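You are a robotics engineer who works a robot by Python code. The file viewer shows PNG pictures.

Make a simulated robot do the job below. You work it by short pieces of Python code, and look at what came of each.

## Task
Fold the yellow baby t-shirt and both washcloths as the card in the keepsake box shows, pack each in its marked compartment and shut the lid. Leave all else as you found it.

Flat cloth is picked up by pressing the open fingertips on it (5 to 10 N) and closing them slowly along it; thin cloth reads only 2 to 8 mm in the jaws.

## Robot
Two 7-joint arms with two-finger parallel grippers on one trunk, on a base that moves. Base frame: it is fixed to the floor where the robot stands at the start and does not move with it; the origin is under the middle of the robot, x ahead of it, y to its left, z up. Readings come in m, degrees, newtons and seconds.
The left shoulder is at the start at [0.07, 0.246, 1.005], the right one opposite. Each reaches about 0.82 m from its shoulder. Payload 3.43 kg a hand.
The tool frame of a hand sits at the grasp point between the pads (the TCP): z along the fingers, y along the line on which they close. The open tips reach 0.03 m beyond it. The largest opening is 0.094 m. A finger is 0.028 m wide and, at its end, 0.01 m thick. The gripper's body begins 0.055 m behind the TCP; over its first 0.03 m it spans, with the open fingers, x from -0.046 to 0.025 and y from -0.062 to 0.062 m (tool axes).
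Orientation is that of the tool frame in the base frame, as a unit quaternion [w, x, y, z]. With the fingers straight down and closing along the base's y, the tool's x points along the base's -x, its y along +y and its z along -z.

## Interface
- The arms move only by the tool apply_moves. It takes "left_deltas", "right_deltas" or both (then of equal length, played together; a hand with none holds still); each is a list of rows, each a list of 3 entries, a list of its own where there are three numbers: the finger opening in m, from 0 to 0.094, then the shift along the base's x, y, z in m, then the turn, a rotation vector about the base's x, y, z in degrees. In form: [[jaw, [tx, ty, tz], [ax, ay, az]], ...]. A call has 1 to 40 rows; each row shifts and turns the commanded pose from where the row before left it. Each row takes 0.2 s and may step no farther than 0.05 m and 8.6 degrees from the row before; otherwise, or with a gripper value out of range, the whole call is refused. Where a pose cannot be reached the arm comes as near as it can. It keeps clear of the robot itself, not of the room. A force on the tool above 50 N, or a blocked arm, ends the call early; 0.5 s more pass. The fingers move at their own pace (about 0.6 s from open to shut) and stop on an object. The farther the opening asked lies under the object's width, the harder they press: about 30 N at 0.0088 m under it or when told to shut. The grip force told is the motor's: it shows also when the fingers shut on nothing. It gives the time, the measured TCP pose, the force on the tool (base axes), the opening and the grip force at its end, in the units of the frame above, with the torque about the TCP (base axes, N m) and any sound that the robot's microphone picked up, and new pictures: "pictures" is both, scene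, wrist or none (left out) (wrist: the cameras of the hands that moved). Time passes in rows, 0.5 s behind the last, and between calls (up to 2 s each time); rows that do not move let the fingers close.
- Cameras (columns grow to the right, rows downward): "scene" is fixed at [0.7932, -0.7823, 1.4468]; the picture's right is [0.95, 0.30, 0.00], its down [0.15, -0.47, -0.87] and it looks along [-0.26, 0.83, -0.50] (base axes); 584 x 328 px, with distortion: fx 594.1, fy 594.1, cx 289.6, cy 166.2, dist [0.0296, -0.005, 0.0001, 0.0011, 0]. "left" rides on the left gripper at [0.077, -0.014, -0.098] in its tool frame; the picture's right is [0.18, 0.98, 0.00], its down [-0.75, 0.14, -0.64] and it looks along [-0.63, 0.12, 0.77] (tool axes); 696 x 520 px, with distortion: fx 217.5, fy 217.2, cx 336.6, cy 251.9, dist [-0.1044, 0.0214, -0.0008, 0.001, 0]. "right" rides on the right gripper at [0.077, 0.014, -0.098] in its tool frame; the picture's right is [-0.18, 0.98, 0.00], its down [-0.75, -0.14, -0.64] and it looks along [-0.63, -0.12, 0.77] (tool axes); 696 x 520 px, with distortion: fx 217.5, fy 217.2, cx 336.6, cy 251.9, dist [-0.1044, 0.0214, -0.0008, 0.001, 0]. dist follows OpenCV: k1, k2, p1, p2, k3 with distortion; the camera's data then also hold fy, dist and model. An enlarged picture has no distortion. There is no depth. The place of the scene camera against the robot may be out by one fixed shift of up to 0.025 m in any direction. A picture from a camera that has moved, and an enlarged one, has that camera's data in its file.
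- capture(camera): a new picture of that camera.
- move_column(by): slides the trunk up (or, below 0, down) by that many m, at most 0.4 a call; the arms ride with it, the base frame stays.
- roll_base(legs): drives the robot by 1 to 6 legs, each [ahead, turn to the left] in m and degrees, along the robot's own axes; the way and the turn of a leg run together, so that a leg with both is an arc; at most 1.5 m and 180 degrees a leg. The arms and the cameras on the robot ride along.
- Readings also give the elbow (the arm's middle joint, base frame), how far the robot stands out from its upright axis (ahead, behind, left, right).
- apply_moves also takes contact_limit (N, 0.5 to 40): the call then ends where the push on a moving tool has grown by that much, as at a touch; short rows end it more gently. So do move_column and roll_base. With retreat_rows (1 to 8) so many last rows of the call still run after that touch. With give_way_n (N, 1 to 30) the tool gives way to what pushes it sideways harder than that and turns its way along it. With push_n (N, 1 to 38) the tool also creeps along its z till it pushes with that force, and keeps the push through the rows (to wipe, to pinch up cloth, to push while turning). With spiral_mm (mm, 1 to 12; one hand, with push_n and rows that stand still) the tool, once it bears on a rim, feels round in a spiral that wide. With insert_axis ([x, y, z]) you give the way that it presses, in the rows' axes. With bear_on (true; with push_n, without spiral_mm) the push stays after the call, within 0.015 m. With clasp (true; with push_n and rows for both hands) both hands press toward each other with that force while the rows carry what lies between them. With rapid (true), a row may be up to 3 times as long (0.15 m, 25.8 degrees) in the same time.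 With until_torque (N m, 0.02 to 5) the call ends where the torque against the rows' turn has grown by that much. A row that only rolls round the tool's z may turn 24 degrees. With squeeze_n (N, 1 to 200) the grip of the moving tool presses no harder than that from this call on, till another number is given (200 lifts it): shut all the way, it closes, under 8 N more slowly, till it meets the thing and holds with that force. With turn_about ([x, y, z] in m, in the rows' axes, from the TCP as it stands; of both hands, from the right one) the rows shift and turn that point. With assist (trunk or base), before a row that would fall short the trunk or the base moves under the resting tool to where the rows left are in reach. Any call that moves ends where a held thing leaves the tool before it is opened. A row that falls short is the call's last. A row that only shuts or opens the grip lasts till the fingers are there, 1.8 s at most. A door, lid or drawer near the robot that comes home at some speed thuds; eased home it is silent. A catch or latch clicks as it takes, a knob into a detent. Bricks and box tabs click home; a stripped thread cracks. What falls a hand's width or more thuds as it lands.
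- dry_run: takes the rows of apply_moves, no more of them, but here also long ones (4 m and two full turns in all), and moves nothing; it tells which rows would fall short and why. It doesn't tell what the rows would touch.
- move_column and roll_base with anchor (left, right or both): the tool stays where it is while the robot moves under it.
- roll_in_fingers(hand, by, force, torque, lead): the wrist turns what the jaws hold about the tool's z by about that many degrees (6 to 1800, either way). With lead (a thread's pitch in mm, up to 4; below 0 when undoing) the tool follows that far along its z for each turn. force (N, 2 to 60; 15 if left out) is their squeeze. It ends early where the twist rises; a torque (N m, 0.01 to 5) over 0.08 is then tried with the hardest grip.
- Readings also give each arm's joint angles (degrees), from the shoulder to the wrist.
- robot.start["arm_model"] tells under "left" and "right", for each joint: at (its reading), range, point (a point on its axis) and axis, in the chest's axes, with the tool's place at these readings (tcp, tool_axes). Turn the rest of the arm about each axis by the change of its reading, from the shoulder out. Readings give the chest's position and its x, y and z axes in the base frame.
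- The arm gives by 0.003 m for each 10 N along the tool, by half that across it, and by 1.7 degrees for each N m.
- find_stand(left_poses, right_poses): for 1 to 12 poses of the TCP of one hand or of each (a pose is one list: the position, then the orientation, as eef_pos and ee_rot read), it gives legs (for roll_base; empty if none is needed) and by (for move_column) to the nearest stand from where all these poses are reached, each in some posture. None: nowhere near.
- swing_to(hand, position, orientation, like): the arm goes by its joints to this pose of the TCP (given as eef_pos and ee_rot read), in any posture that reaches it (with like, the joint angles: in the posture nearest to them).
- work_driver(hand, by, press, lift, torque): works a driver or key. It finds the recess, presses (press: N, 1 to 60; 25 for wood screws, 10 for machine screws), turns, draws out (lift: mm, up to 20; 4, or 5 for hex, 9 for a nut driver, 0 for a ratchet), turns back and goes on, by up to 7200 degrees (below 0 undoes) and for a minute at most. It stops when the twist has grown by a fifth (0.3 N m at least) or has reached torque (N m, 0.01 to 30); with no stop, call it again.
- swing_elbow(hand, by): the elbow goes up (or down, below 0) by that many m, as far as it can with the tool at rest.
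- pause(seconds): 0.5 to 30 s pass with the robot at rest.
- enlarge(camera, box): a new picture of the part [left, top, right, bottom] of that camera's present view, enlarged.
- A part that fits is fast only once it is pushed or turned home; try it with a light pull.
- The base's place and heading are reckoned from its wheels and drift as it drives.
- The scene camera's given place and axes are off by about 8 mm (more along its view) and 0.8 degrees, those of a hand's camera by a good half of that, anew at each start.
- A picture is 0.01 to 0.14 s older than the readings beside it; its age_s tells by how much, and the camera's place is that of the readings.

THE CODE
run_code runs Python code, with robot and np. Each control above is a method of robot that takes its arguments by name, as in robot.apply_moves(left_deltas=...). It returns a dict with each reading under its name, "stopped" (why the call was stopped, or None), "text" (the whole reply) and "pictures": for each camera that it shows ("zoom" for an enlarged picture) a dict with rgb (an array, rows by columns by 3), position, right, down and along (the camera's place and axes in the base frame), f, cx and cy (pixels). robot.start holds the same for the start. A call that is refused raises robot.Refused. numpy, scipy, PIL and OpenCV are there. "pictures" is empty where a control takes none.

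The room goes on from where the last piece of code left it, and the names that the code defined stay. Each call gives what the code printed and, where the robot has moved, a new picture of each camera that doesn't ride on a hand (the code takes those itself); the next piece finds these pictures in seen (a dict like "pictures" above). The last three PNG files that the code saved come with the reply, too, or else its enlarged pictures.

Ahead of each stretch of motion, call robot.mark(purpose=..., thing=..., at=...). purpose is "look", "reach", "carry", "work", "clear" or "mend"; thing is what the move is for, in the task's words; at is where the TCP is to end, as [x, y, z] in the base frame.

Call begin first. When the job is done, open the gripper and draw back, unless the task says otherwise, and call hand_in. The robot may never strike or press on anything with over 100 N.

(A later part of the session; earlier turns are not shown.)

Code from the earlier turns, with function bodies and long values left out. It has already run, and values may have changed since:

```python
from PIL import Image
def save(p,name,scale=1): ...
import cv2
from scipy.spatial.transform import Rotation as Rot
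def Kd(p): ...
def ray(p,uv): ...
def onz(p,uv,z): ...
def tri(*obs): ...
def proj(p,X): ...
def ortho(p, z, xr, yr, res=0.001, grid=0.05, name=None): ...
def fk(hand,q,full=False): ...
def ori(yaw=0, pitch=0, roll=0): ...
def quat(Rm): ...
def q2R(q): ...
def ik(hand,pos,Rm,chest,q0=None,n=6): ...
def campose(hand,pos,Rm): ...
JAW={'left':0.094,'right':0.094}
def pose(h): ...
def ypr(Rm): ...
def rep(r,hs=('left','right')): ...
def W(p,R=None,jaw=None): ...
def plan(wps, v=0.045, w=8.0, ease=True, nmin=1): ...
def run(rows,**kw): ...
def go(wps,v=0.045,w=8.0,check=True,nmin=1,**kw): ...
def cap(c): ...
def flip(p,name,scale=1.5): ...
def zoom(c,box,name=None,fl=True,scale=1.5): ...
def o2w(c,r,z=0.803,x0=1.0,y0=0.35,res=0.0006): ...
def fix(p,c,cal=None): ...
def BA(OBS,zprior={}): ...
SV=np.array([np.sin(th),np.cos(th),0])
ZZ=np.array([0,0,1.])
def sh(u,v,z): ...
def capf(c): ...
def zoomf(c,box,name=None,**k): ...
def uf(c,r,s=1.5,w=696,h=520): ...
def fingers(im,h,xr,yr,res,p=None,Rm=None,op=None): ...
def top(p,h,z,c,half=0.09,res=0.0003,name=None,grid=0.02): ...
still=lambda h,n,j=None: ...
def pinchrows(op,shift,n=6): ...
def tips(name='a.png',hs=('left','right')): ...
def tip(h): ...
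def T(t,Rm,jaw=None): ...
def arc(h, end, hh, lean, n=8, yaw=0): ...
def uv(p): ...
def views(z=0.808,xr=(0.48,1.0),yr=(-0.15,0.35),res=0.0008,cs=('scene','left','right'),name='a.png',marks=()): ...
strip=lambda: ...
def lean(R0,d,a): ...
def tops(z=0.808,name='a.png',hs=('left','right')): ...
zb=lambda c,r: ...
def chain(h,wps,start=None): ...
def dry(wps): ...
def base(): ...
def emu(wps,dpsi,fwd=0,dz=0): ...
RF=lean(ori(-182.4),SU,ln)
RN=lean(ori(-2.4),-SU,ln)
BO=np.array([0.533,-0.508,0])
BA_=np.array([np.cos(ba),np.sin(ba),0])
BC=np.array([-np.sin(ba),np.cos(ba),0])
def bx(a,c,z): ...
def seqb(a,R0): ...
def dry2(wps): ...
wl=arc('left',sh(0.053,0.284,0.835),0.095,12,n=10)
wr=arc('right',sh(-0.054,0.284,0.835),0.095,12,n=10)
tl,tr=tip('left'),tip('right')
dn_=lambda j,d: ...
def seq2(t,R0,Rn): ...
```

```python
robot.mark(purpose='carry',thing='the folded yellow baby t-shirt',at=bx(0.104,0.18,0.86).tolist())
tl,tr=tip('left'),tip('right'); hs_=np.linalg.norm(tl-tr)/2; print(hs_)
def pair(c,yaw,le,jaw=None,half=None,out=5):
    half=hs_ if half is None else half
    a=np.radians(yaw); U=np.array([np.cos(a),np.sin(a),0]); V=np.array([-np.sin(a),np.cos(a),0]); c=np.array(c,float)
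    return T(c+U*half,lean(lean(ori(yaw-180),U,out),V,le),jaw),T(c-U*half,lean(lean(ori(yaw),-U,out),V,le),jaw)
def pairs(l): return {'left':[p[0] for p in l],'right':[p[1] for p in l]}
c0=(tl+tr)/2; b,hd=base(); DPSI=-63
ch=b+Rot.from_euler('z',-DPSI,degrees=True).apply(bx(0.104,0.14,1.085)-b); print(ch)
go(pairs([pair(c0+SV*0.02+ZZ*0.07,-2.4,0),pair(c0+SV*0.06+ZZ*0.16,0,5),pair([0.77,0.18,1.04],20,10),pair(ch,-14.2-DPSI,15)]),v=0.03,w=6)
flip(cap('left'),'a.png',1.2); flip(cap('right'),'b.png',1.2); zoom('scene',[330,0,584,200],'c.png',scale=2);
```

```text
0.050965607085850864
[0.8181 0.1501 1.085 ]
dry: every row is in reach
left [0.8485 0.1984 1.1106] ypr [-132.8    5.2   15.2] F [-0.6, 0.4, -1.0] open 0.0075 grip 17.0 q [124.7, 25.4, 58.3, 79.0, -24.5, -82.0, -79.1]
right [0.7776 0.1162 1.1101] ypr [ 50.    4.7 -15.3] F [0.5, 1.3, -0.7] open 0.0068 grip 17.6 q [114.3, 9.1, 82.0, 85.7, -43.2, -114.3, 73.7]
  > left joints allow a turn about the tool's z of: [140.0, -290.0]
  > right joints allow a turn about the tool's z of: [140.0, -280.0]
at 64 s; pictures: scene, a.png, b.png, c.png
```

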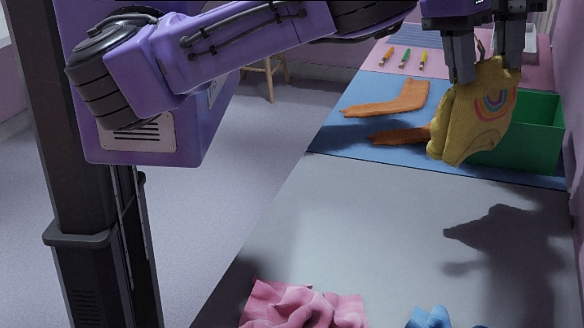

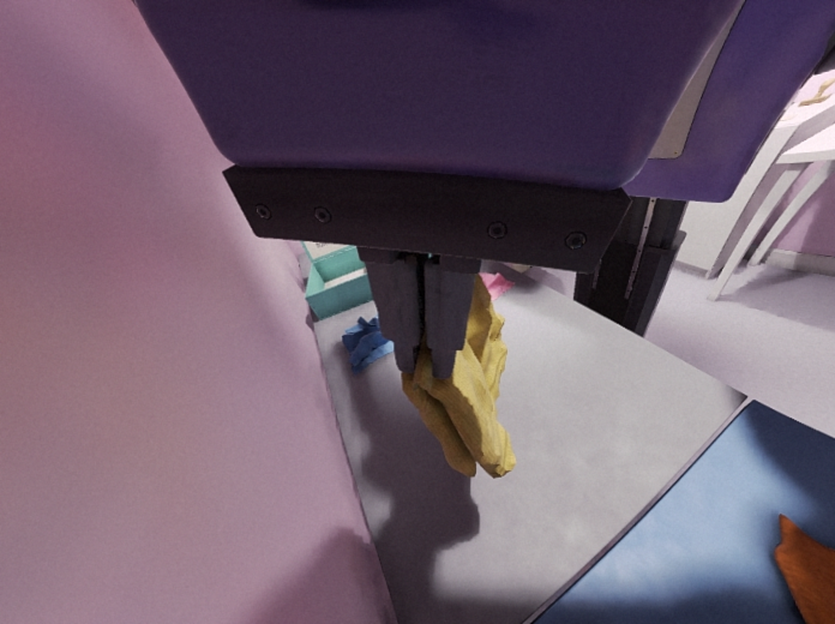

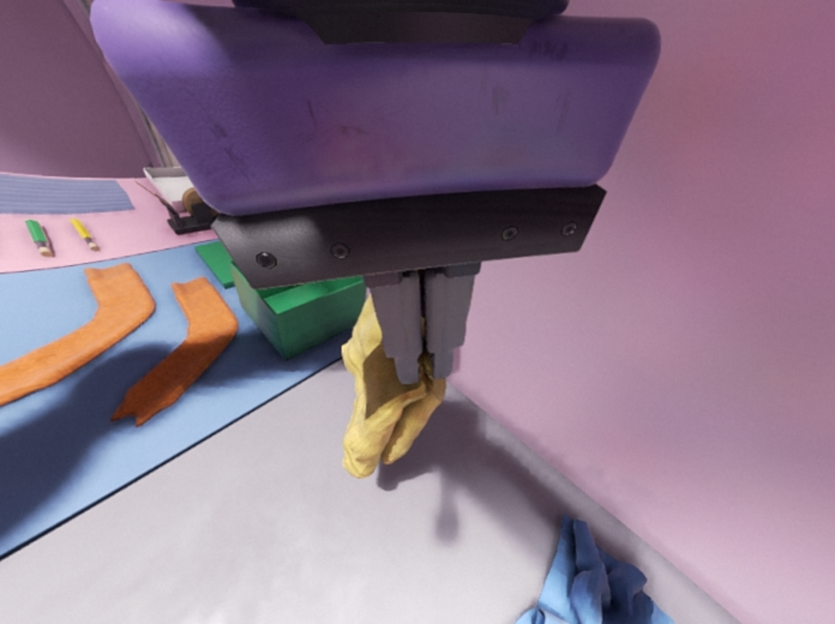

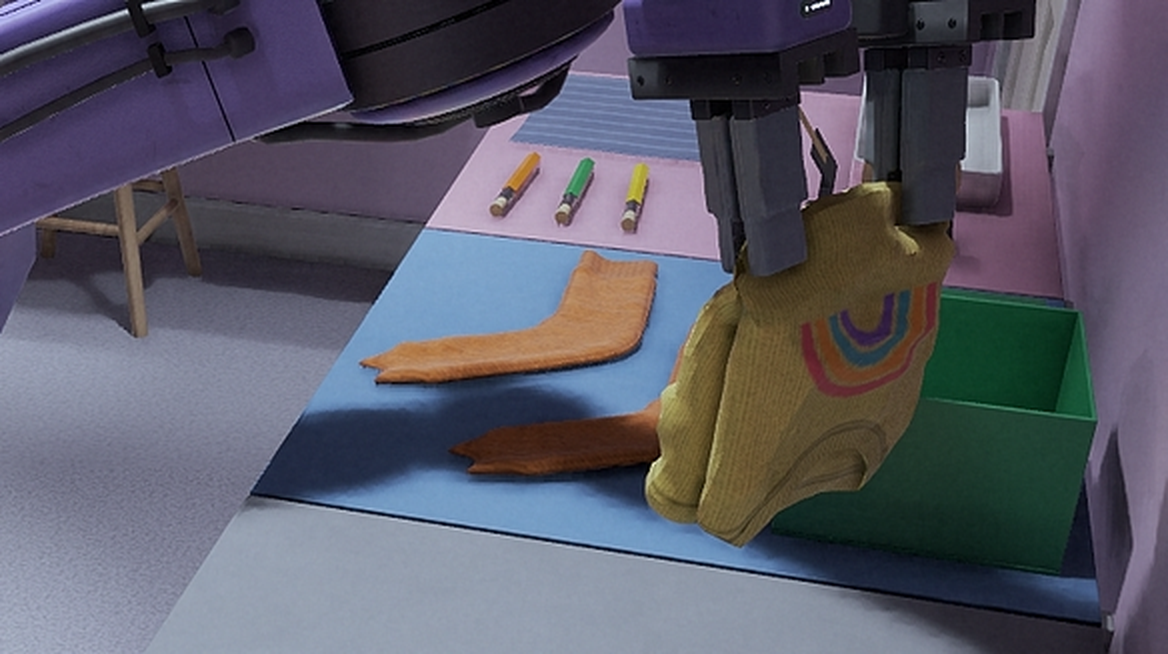

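```python
Zh=zoomf('scene',[330,0,584,200]); cL,cR=capf('left'),capf('right')
print('collar tip',tri((Zh,(370,272)),(cR,uf(388,464,1.2))))
print('hem corner',tri((Zh,(340,260)),(cR,uf(360,478,1.2))))
r=rep(robot.roll_base(legs=[[0,DPSI]])); print(r['robot x, y, heading'],r['chest position'],r['right_elbow'],r['left_elbow'])
P3={c:capf(c) for c in('left','right')}
flip(P3['left'],'a.png'); flip(P3['right'],'b.png')
```

```text
collar tip (array([0.786 , 0.1131, 0.9303]), [0.0089, 0.0089])
hem corner (array([0.7568, 0.1219, 0.9358]), [0.0074, 0.0074])
left [ 0.7211 -0.4074  1.1101] ypr [163.7   5.3  15.2] F [-0.3, 0.8, -0.3] open 0.0074 grip 15.8 q [124.7, 25.3, 58.2, 78.9, -24.5, -81.9, -79.1]
right [ 0.616  -0.3803  1.1101] ypr [-14.    4.6 -15.2] F [0.9, 0.2, -0.8] open 0.0068 grip 17.7 q [113.8, 9.2, 82.6, 85.5, -43.0, -115.2, 74.6]
[0.2956, 0.0006, -52.4] [0.2961, -0.0013, 1.1751] [0.293, -0.429, 1.289] [0.755, -0.03, 1.318]
at 68 s; pictures: scene, a.png, b.png
```

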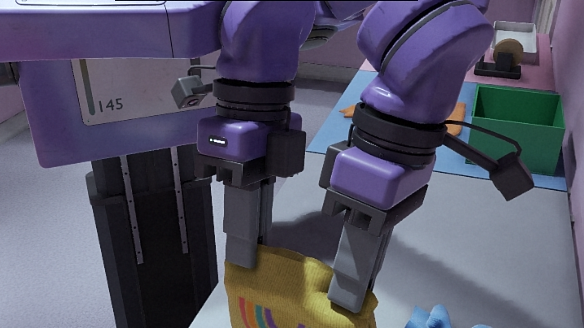

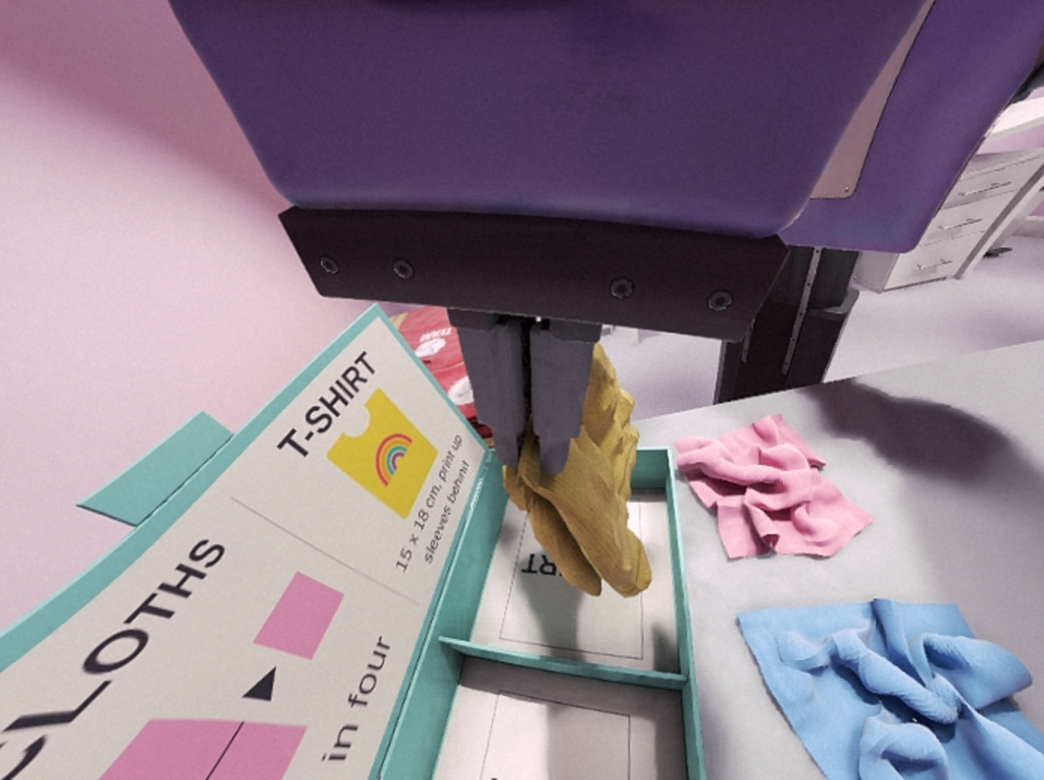

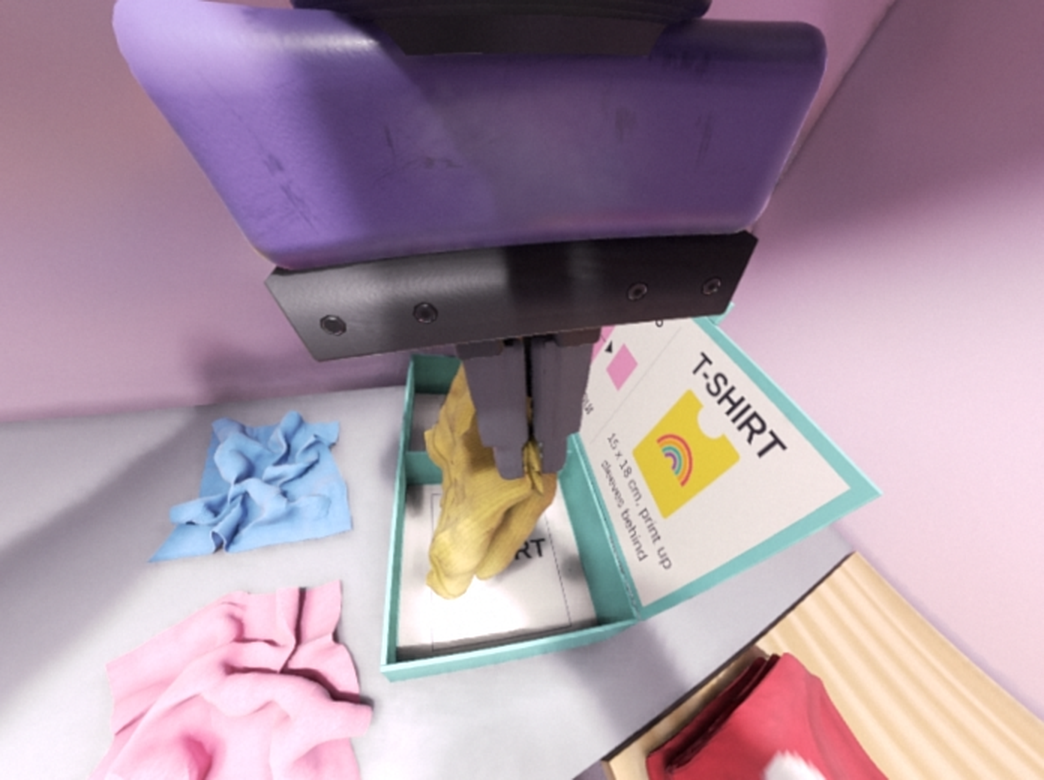

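```python
pl_,pr_=P3['left'],P3['right']
def bc(p): return np.array([(p-BO)@BA_,(p-BO)@BC,p[2]])
for n,a,b_ in [('near-front top',(671,448),(381,670)),('lid near corner',(378,304),(882,492)),('near-hinge top',(490,449),(638,620)),('div hinge top',(440,640),(572,452)),('div front top',(684,679),(406,452))]:
    Xx,e=tri((pl_,uf(*a)),(pr_,uf(*b_))); print(n,Xx,bc(Xx),e)
def drawbox(p,name,scale=1.5):
    im=cv2.resize(p['rgb'],None,fx=scale,fy=scale,interpolation=cv2.INTER_CUBIC)
    def ln(a,b):
        u=proj(p,np.linspace(a,b,20)); u=u[(np.abs(u)<1500).all(1)]
        if len(u)>1: cv2.polylines(im,[((u+0.5)*scale-0.5).round().astype(np.int32)],False,(255,0,0),1)
    c=[bx(0,0,0.882),bx(BL,0,0.882),bx(BL,BW,0.882),bx(0,BW,0.882)]
    for i in range(4): ln(c[i],c[(i+1)%4])
    ln(bx(0.205,0,0.87),bx(0.205,BW,0.87))
    Image.fromarray(im[::-1,::-1].copy()).save(name)
BL,BW=0.387,0.222
drawbox(pl_,'a.png');drawbox(pr_,'b.png')
print(bc(tip('left')),bc(tip('right')))
```

```text
near-front top [ 0.5877 -0.298   0.8885] [0.0015 0.217  0.8885] [0.001, 0.001]
lid near corner [ 0.5237 -0.5449  1.1047] [ 0.     -0.038   1.1047] [0.0005, 0.0005]
near-hinge top [ 0.534  -0.5076  0.8919] [0.0008 0.0006 0.8919] [0.0027, 0.0027]
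div hinge top [ 0.7359 -0.5587  0.8715] [0.2091 0.0006 0.8715] [0.0006, 0.0006]
div front top [ 0.7872 -0.3563  0.8767] [0.2092 0.2094 0.8767] [0.0012, 0.0012]
[0.1547 0.1359 1.0813] [0.0515 0.1363 1.0812]
at 68 s; pictures: a.png, b.png
```

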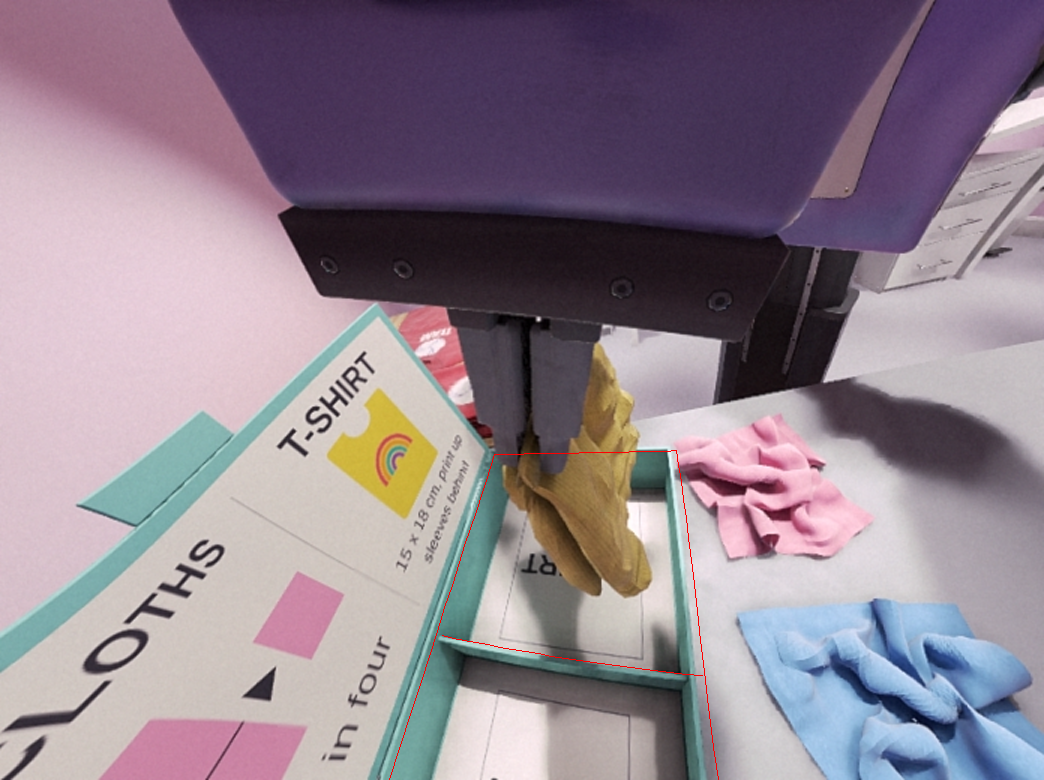

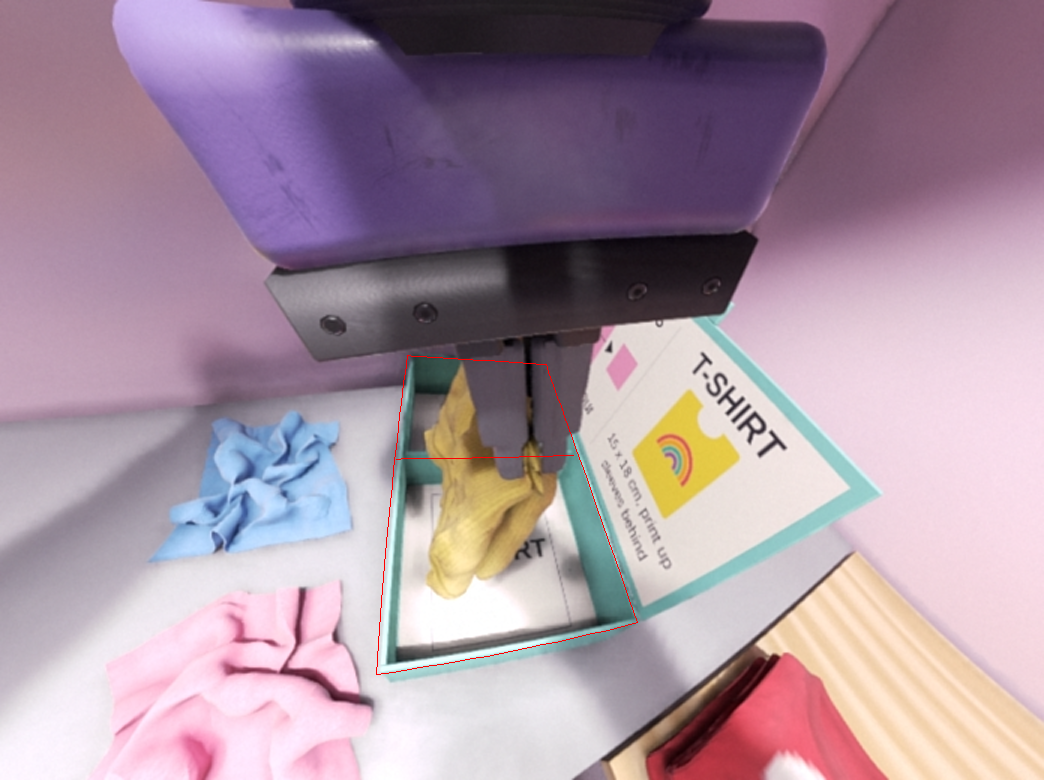

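```python
BW=0.217; YB=-14.2
go(pairs([pair(bx(0.105,0.06,1.06),YB,20),pair(bx(0.105,0.03,1.02),YB,22),pair(bx(0.105,0.027,0.98),YB,22)]),v=0.022,w=5)
flip(cap('left'),'a.png'); flip(cap('right'),'b.png')
```

```text
dry: every row is in reach
left [ 0.6956 -0.5098  1.0074] ypr [163.8   4.5  22.1] F [0.2, 0.5, -0.1] open 0.0073 grip 16.0 q [107.7, 9.3, 58.1, 59.0, -30.7, -65.4, -88.8]
right [ 0.5914 -0.4841  1.0076] ypr [-12.1   4.6 -22. ] F [1.5, -0.2, -0.5] open 0.0068 grip 16.8 q [101.9, 18.1, 76.9, 87.2, -66.0, -106.3, 63.3]
  > left joints allow a turn about the tool's z of: [90.0, -290.0]
  > right joints allow a turn about the tool's z of: [140.0, -250.0]
at 72 s; pictures: scene, a.png, b.png
```

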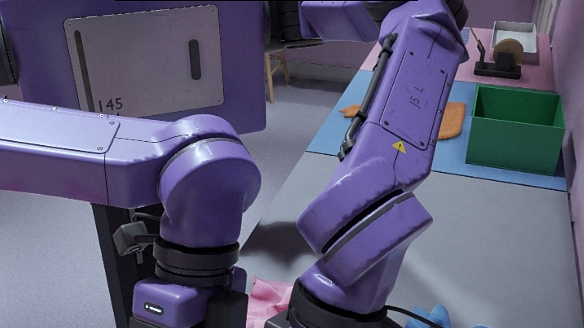

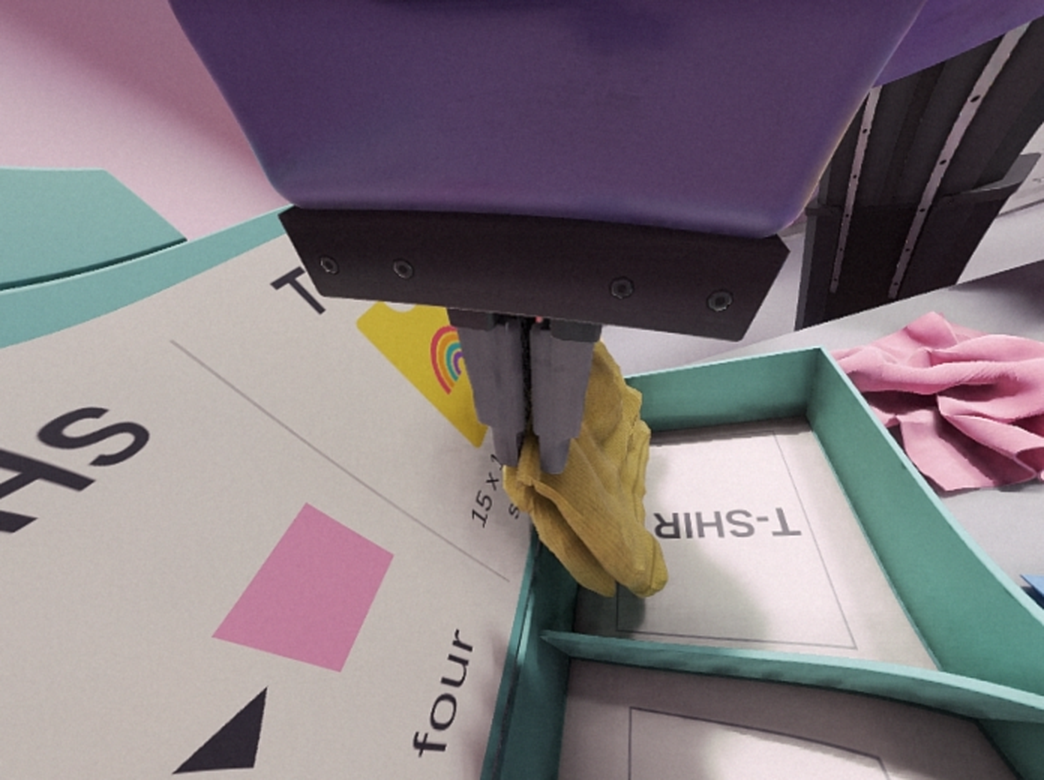

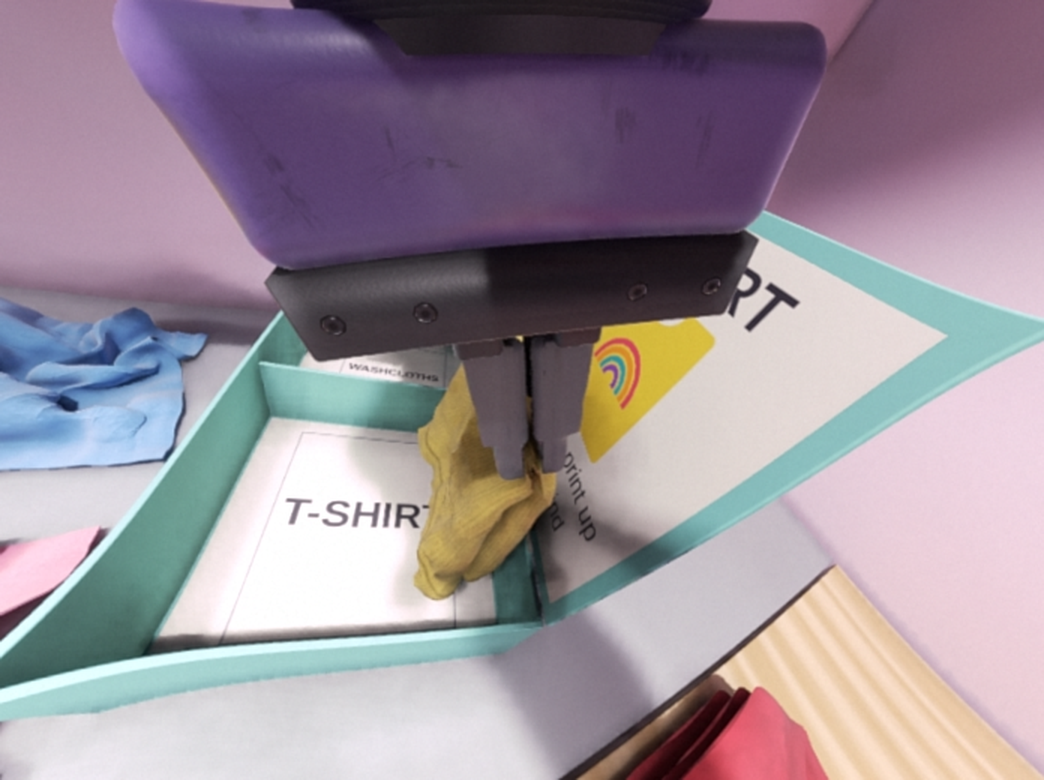

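```python
go(pairs([pair(bx(0.105,0.028,0.962),YB,23),pair(bx(0.105,0.05,0.94),YB,25),pair(bx(0.105,0.10,0.90),YB,22),pair(bx(0.105,0.145,0.862),YB,12),pair(bx(0.105,0.166,0.84),YB,5)]),v=0.016,w=4)
flip(cap('left'),'a.png'); flip(cap('right'),'b.png')
```

```text
dry: every row is in reach
left [ 0.7282 -0.3836  0.8704] ypr [165.7   4.9   5.4] F [-0.2, 0.3, 0.3] open 0.0072 grip 15.5 q [106.2, 18.0, 44.6, 77.6, -38.5, -61.0, -84.7]
right [ 0.6248 -0.357   0.87  ] ypr [-14.2   5.1  -4.9] F [1.1, 0.2, -0.8] open 0.0068 grip 17.1 q [85.1, 9.1, 77.1, 85.3, -74.7, -89.6, 67.4]
  > left joints allow a turn about the tool's z of: [100.0, -290.0]
  > right joints allow a turn about the tool's z of: [130.0, -240.0]
at 77 s; pictures: scene, a.png, b.png
```

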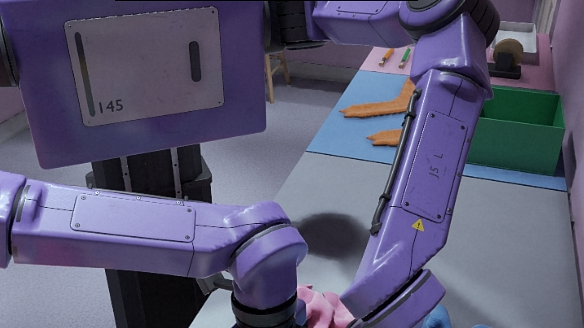

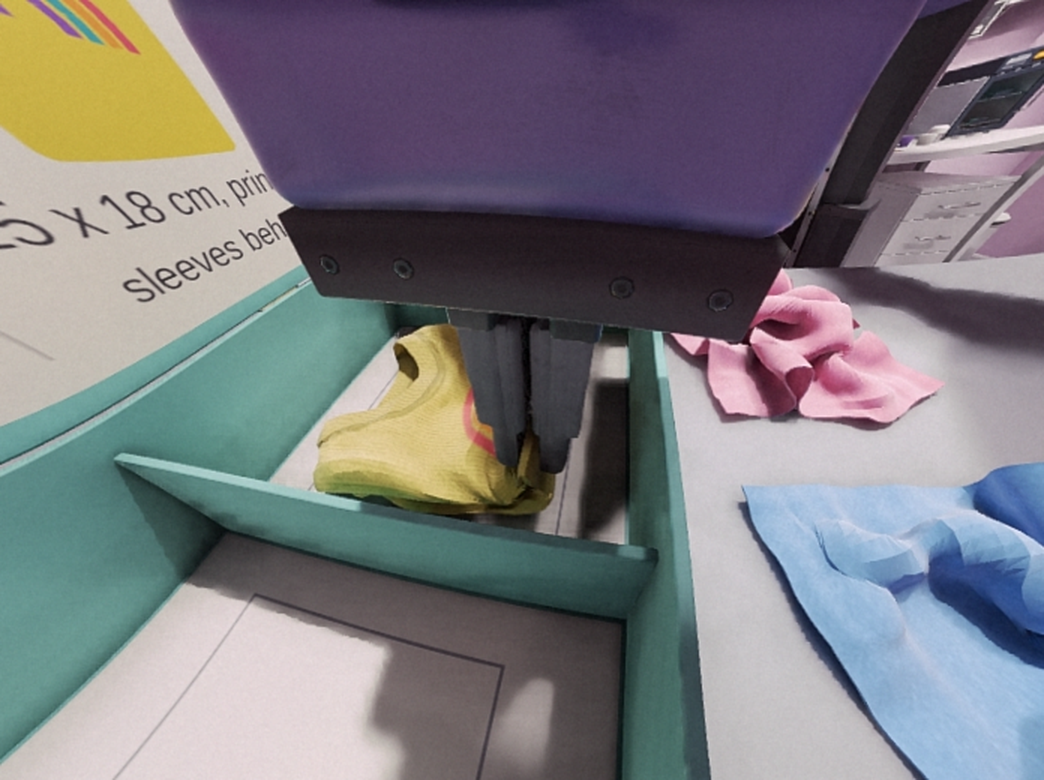

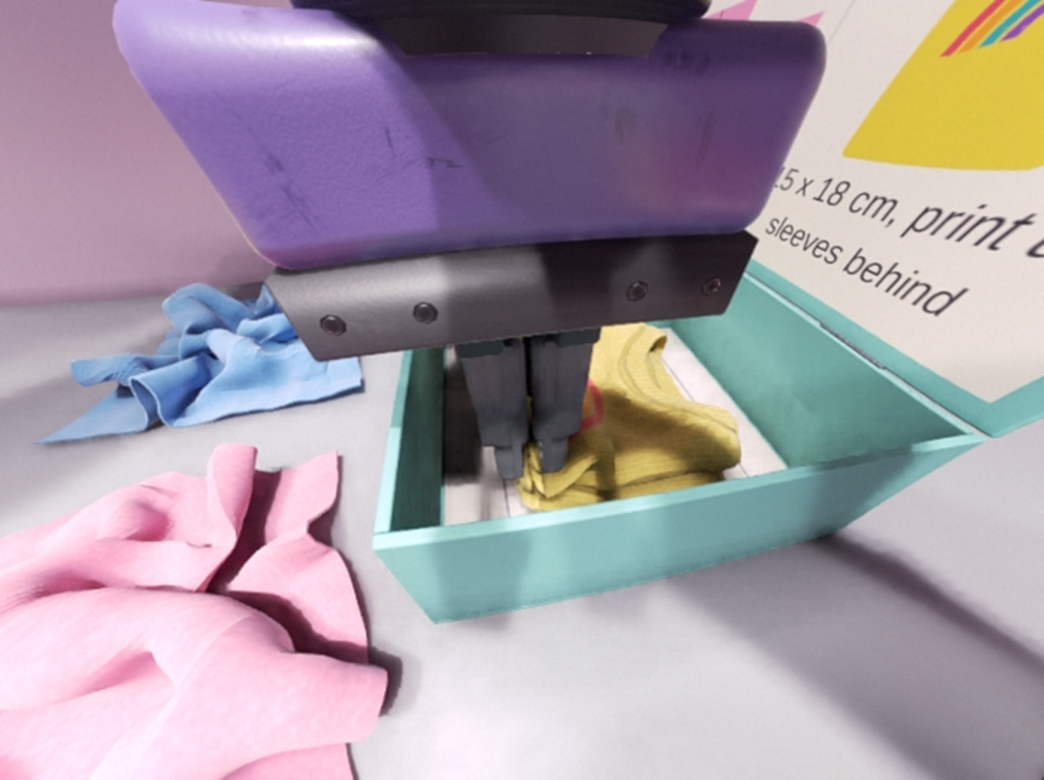

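```python
robot.mark(purpose='clear',thing='the folded yellow baby t-shirt',at=bx(0.105,0.19,0.99).tolist())
go(pairs([pair(bx(0.105,0.172,0.836),YB,3)]),v=0.01,check=False)
run({h+'_deltas':[dn_(0.022,[0,0,0])]*3 for h in('left','right')})
go(pairs([pair(bx(0.105,0.175,0.852),YB,2,0.022),pair(bx(0.105,0.178,0.90),YB,2,0.022),pair(bx(0.105,0.20,0.97),YB,0,0.05,half=0.07)]),v=0.025)
P4={c:capf(c) for c in('left','right')}
def boxview(p,z=0.83,res=0.0005,ar=(-0.03,0.42),cr=(-0.03,0.25)):
    a=np.arange(ar[1],ar[0],-res); c=np.arange(cr[1],cr[0],-res); C,A=np.meshgrid(c,a)
    P=BO+A.reshape(-1,1)*BA_+C.reshape(-1,1)*BC+z*ZZ
    u=proj(p,P).astype(np.float32).reshape(A.shape+(2,)); im=cv2.remap(np.ascontiguousarray(p['rgb']),u[...,0],u[...,1],cv2.INTER_CUBIC); ov=im.copy()
    for g in np.arange(0,0.41,0.02):
        cv2.line(ov,(0,int((ar[1]-g)/res)),(im.shape[1],int((ar[1]-g)/res)),(255,255,255),1); cv2.line(ov,(int((cr[1]-g)/res),0),(int((cr[1]-g)/res),im.shape[0]),(255,255,255),1)
    im=cv2.addWeighted(ov,0.25,im,0.75,0)
    for g in np.arange(0,0.41,0.02):
        cv2.putText(im,'%d'%round(g*100),(2,int((ar[1]-g)/res)),0,0.4,(255,0,0),1); cv2.putText(im,'%d'%round(g*100),(int((cr[1]-g)/res)-6,12),0,0.4,(255,0,0),1)
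    return im
Image.fromarray(np.hstack([boxview(P4[c],0.825,ar=(-0.03,0.25)) for c in P4])).save('c.png')
flip(P4['left'],'a.png'); flip(P4['right'],'b.png')
```

```text
left [ 0.7293 -0.3793  0.8659] ypr [165.3   5.    2.7] F [-0.6, -0.4, 0.3] open 0.0072 grip 15.6 q [105.7, 16.9, 44.1, 76.3, -37.1, -63.7, -84.5]
right [ 0.6255 -0.3522  0.8657] ypr [-13.5   4.8  -3.2] F [0.6, 0.0, 0.0] open 0.0068 grip 17.5 q [84.3, 9.1, 77.4, 84.9, -74.3, -88.6, 65.8]
  > left joints allow a turn about the tool's z of: [100.0, -280.0]
  > right joints allow a turn about the tool's z of: [110.0, -240.0]
left [ 0.7294 -0.3787  0.8655] ypr [165.3   5.1   2.7] F [-0.3, -0.2, -0.1] open 0.0222 grip 0.0 q [105.7, 16.9, 44.1, 76.4, -37.2, -63.6, -84.6]
right [ 0.6258 -0.352   0.8655] ypr [-13.5   4.8  -3.2] F [0.3, 0.0, 0.6] open 0.0218 grip 0.1 q [84.3, 9.1, 77.3, 84.9, -74.4, -88.4, 65.7]
  > left joints allow a turn about the tool's z of: [100.0, -280.0]
  > right joints allow a turn about the tool's z of: [110.0, -240.0]
dry: every row is in reach
left [ 0.7546 -0.3571  0.9995] ypr [166.1   4.9   0.3] F [-0.5, 0.3, -0.6] open 0.0495 grip 0.1 q [120.8, 23.4, 45.9, 81.6, -26.5, -81.3, -80.2]
right [ 0.6123 -0.3221  1.0003] ypr [-14.4   5.3  -0. ] F [0.6, 0.1, -0.1] open 0.0501 grip 0.0 q [97.3, 12.9, 84.7, 95.3, -56.9, -98.4, 74.4]
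  > left joints allow a turn about the tool's z of: [110.0, -260.0]
  > right joints allow a turn about the tool's z of: [140.0, -270.0]
at 82 s; pictures: scene, c.png, a.png, b.png
```

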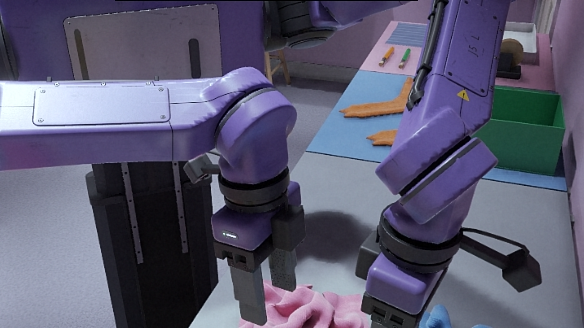

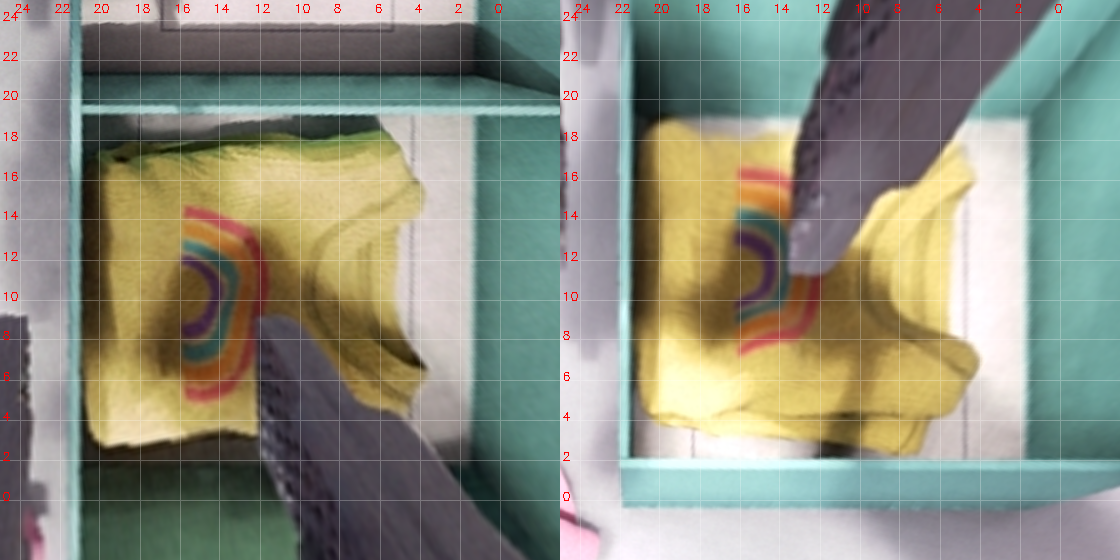

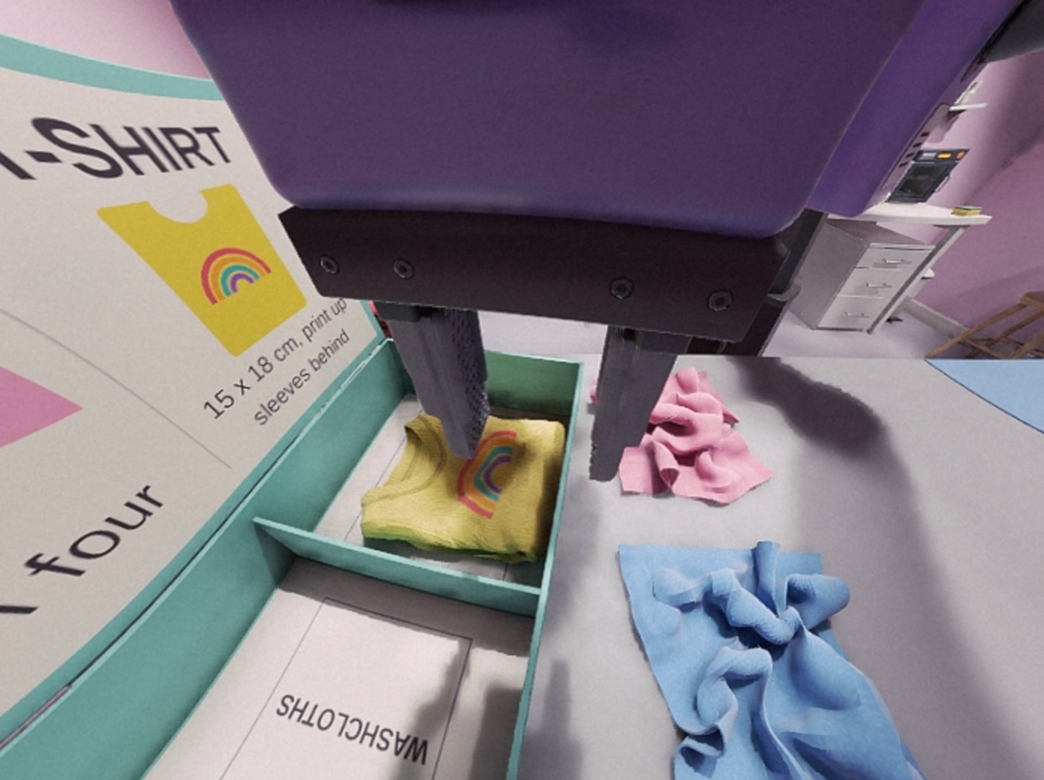

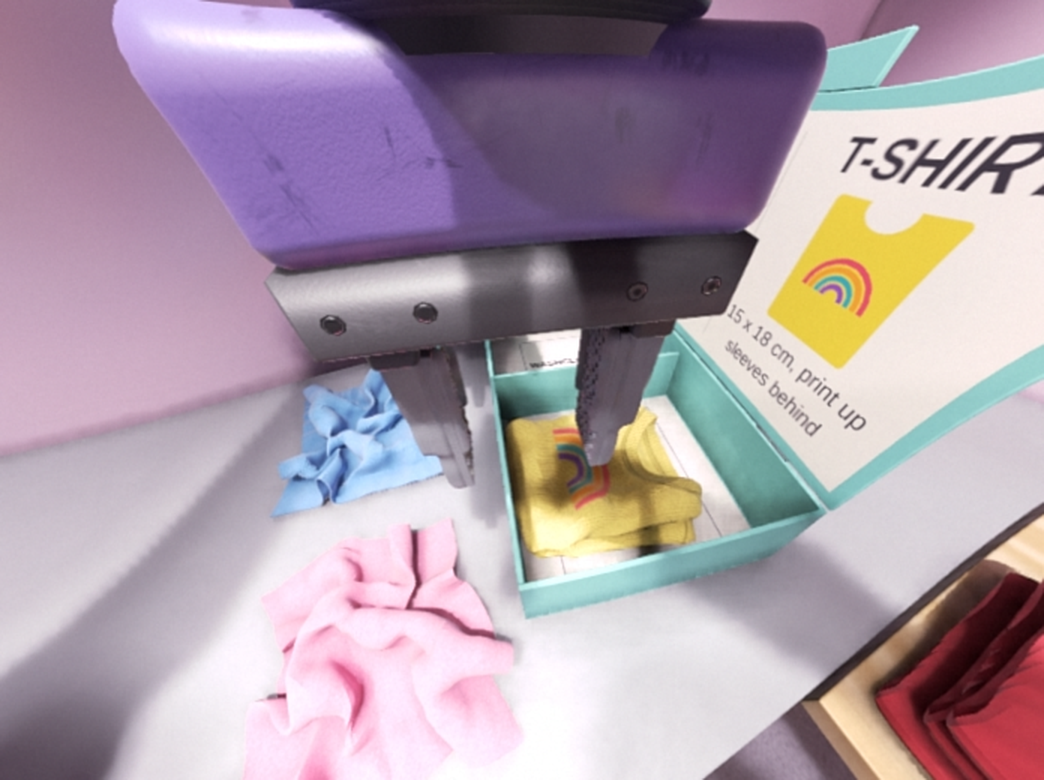

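```python
ims=[ortho(p,0.804,(0.46,0.98),(-0.34,-0.02),res=0.0006,grid=0.02) for p in (P3['left'],P3['right'],P4['right'])]
Image.fromarray(np.hstack(ims)).save('a.png')
zoom('right',[330,0,560,190],'b.png',scale=2); zoom('left',[170,170,310,290],'c.png',scale=1.5);
```

```text
at 82 s; pictures: a.png, b.png, c.png
```

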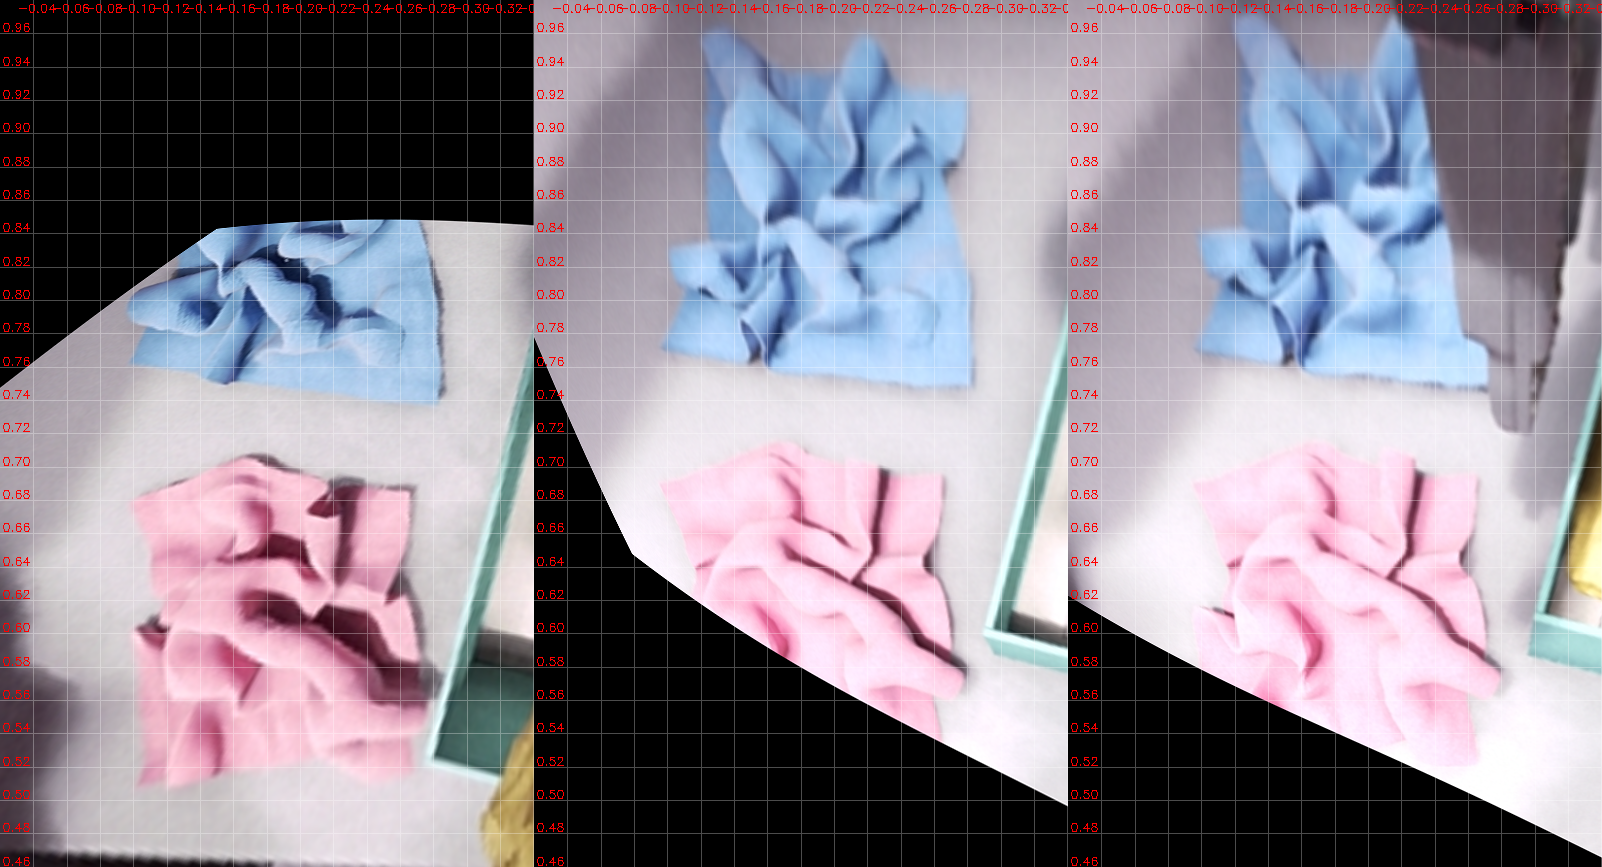

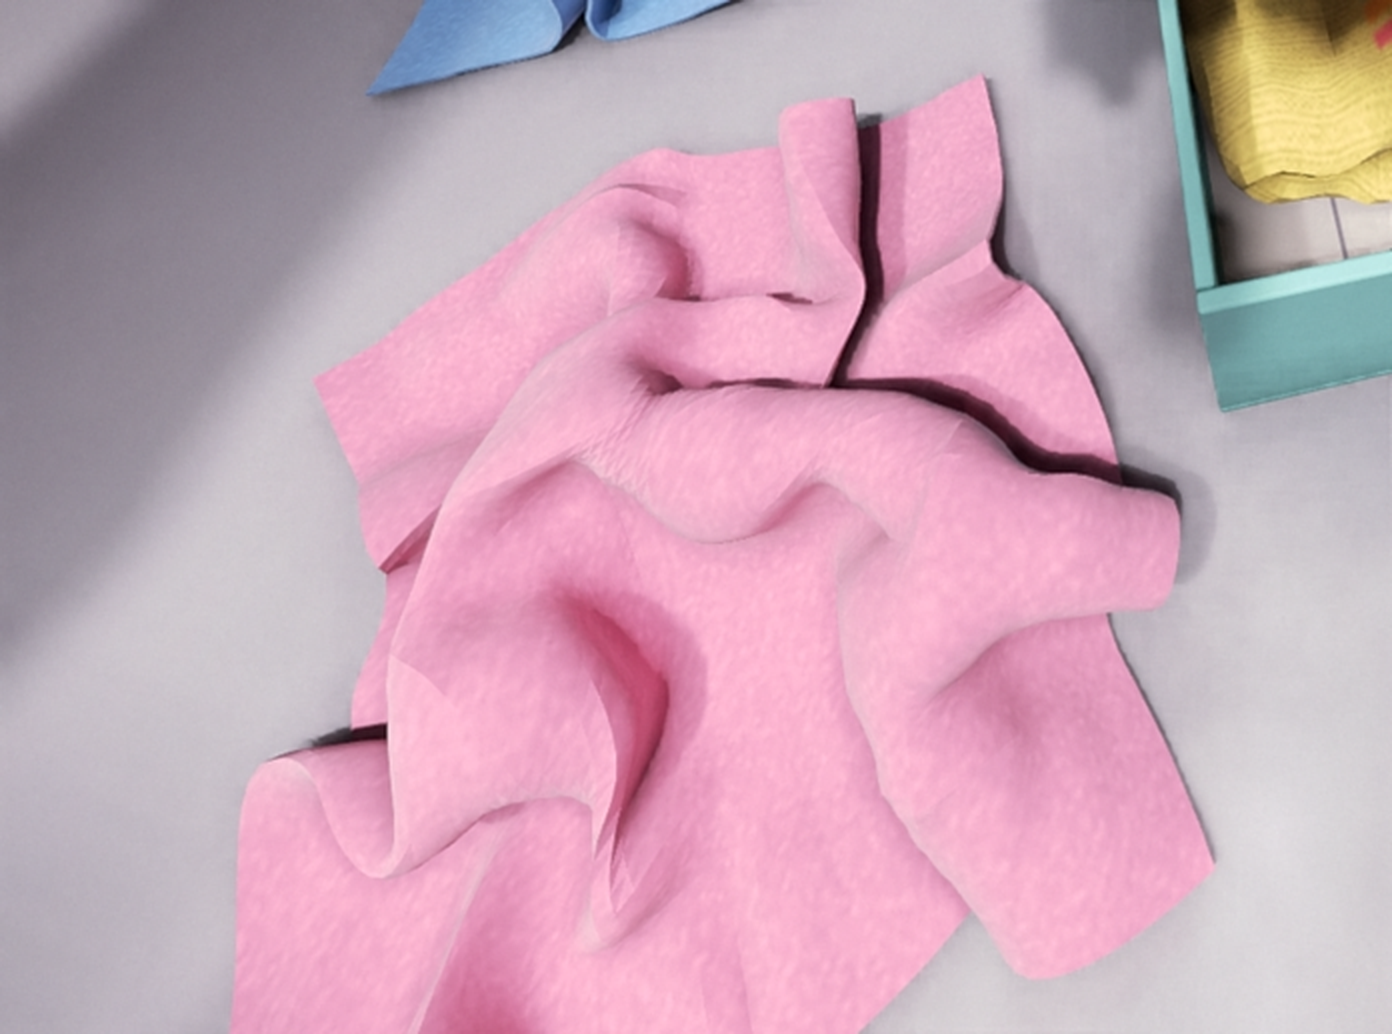

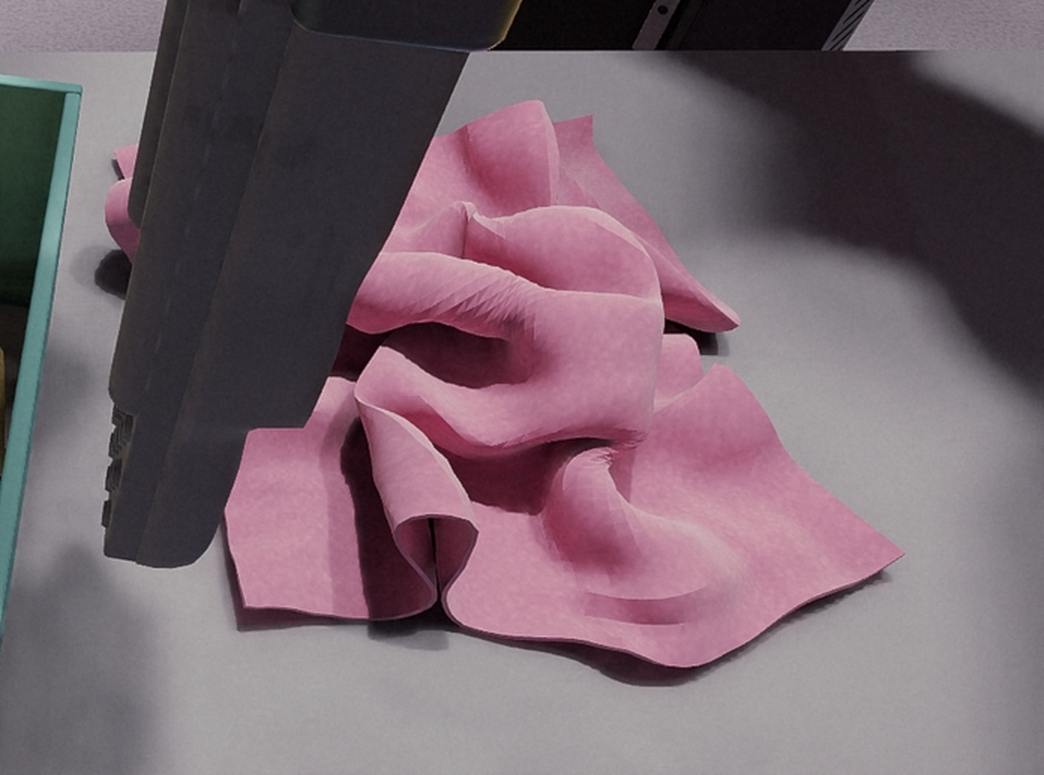

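```python
gl=[T([0.72,-0.22,0.93],ori(-175)),T([0.6745,-0.1206,0.85],ori(-157)),T([0.6745,-0.1206,0.802],ori(-157)),T([0.72,-0.12,0.92],ori(-165))]
gr=[T([0.56,-0.22,0.93],ori(-5)),T([0.532,-0.114,0.85],ori(2)),T([0.532,-0.114,0.802],ori(2)),T([0.56,-0.16,0.92],ori(15))]
for hd_ in (-52.4,-40,-30,-20,-10):
    print(hd_); dry2(emu({'left':gl,'right':gr},hd_+52.4))
```

```text
-52.4
    every row is in reach
-40
    every row is in reach
-30
    every row is in reach
-20
    every row is in reach
-10
    right hand would fall short: row 1, 2 (row 1: joint 4 at its end (1 is at the shoulder); short by 0.016 m and 2.0 degrees
at 82 s; pictures: scene
```

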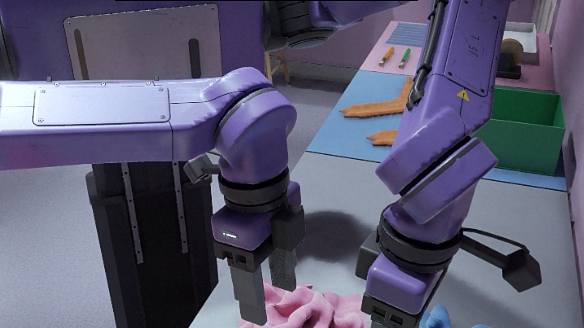

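```python
robot.mark(purpose='reach',thing='the pink washcloth (two corners)',at=[0.6745,-0.1206,0.832])
go({'left':[T([0.72,-0.2,0.93],ori(-172),0.035),T([0.68,-0.13,0.87],ori(-157),0.03),T([0.6745,-0.1206,0.835],ori(-157))],
    'right':[T([0.56,-0.19,0.93],ori(-5),0.035),T([0.535,-0.12,0.87],ori(2),0.028),T([0.532,-0.114,0.835],ori(2))]},v=0.04)
tops(0.806,'a.png'); tips('b.png')
```

```text
dry: every row is in reach
left [ 0.6737 -0.1205  0.8653] ypr [-157.4    0.2   -0.4] F [0.2, 0.4, 0.4] open 0.0306 grip 0.0 q [136.9, 34.3, 13.9, 137.7, -80.2, -40.0, -17.6]
right [ 0.5322 -0.1133  0.8646] ypr [ 1.9 -0.3  0. ] F [0.8, 1.1, 0.1] open 0.0291 grip 0.0 q [86.4, -7.5, 72.2, 107.5, -72.4, -89.0, 88.5]
  > left joints allow a turn about the tool's z of: [160.0, -330.0]
  > right joints allow a turn about the tool's z of: [90.0, -270.0]
at 84 s; pictures: scene, a.png, b.png
```

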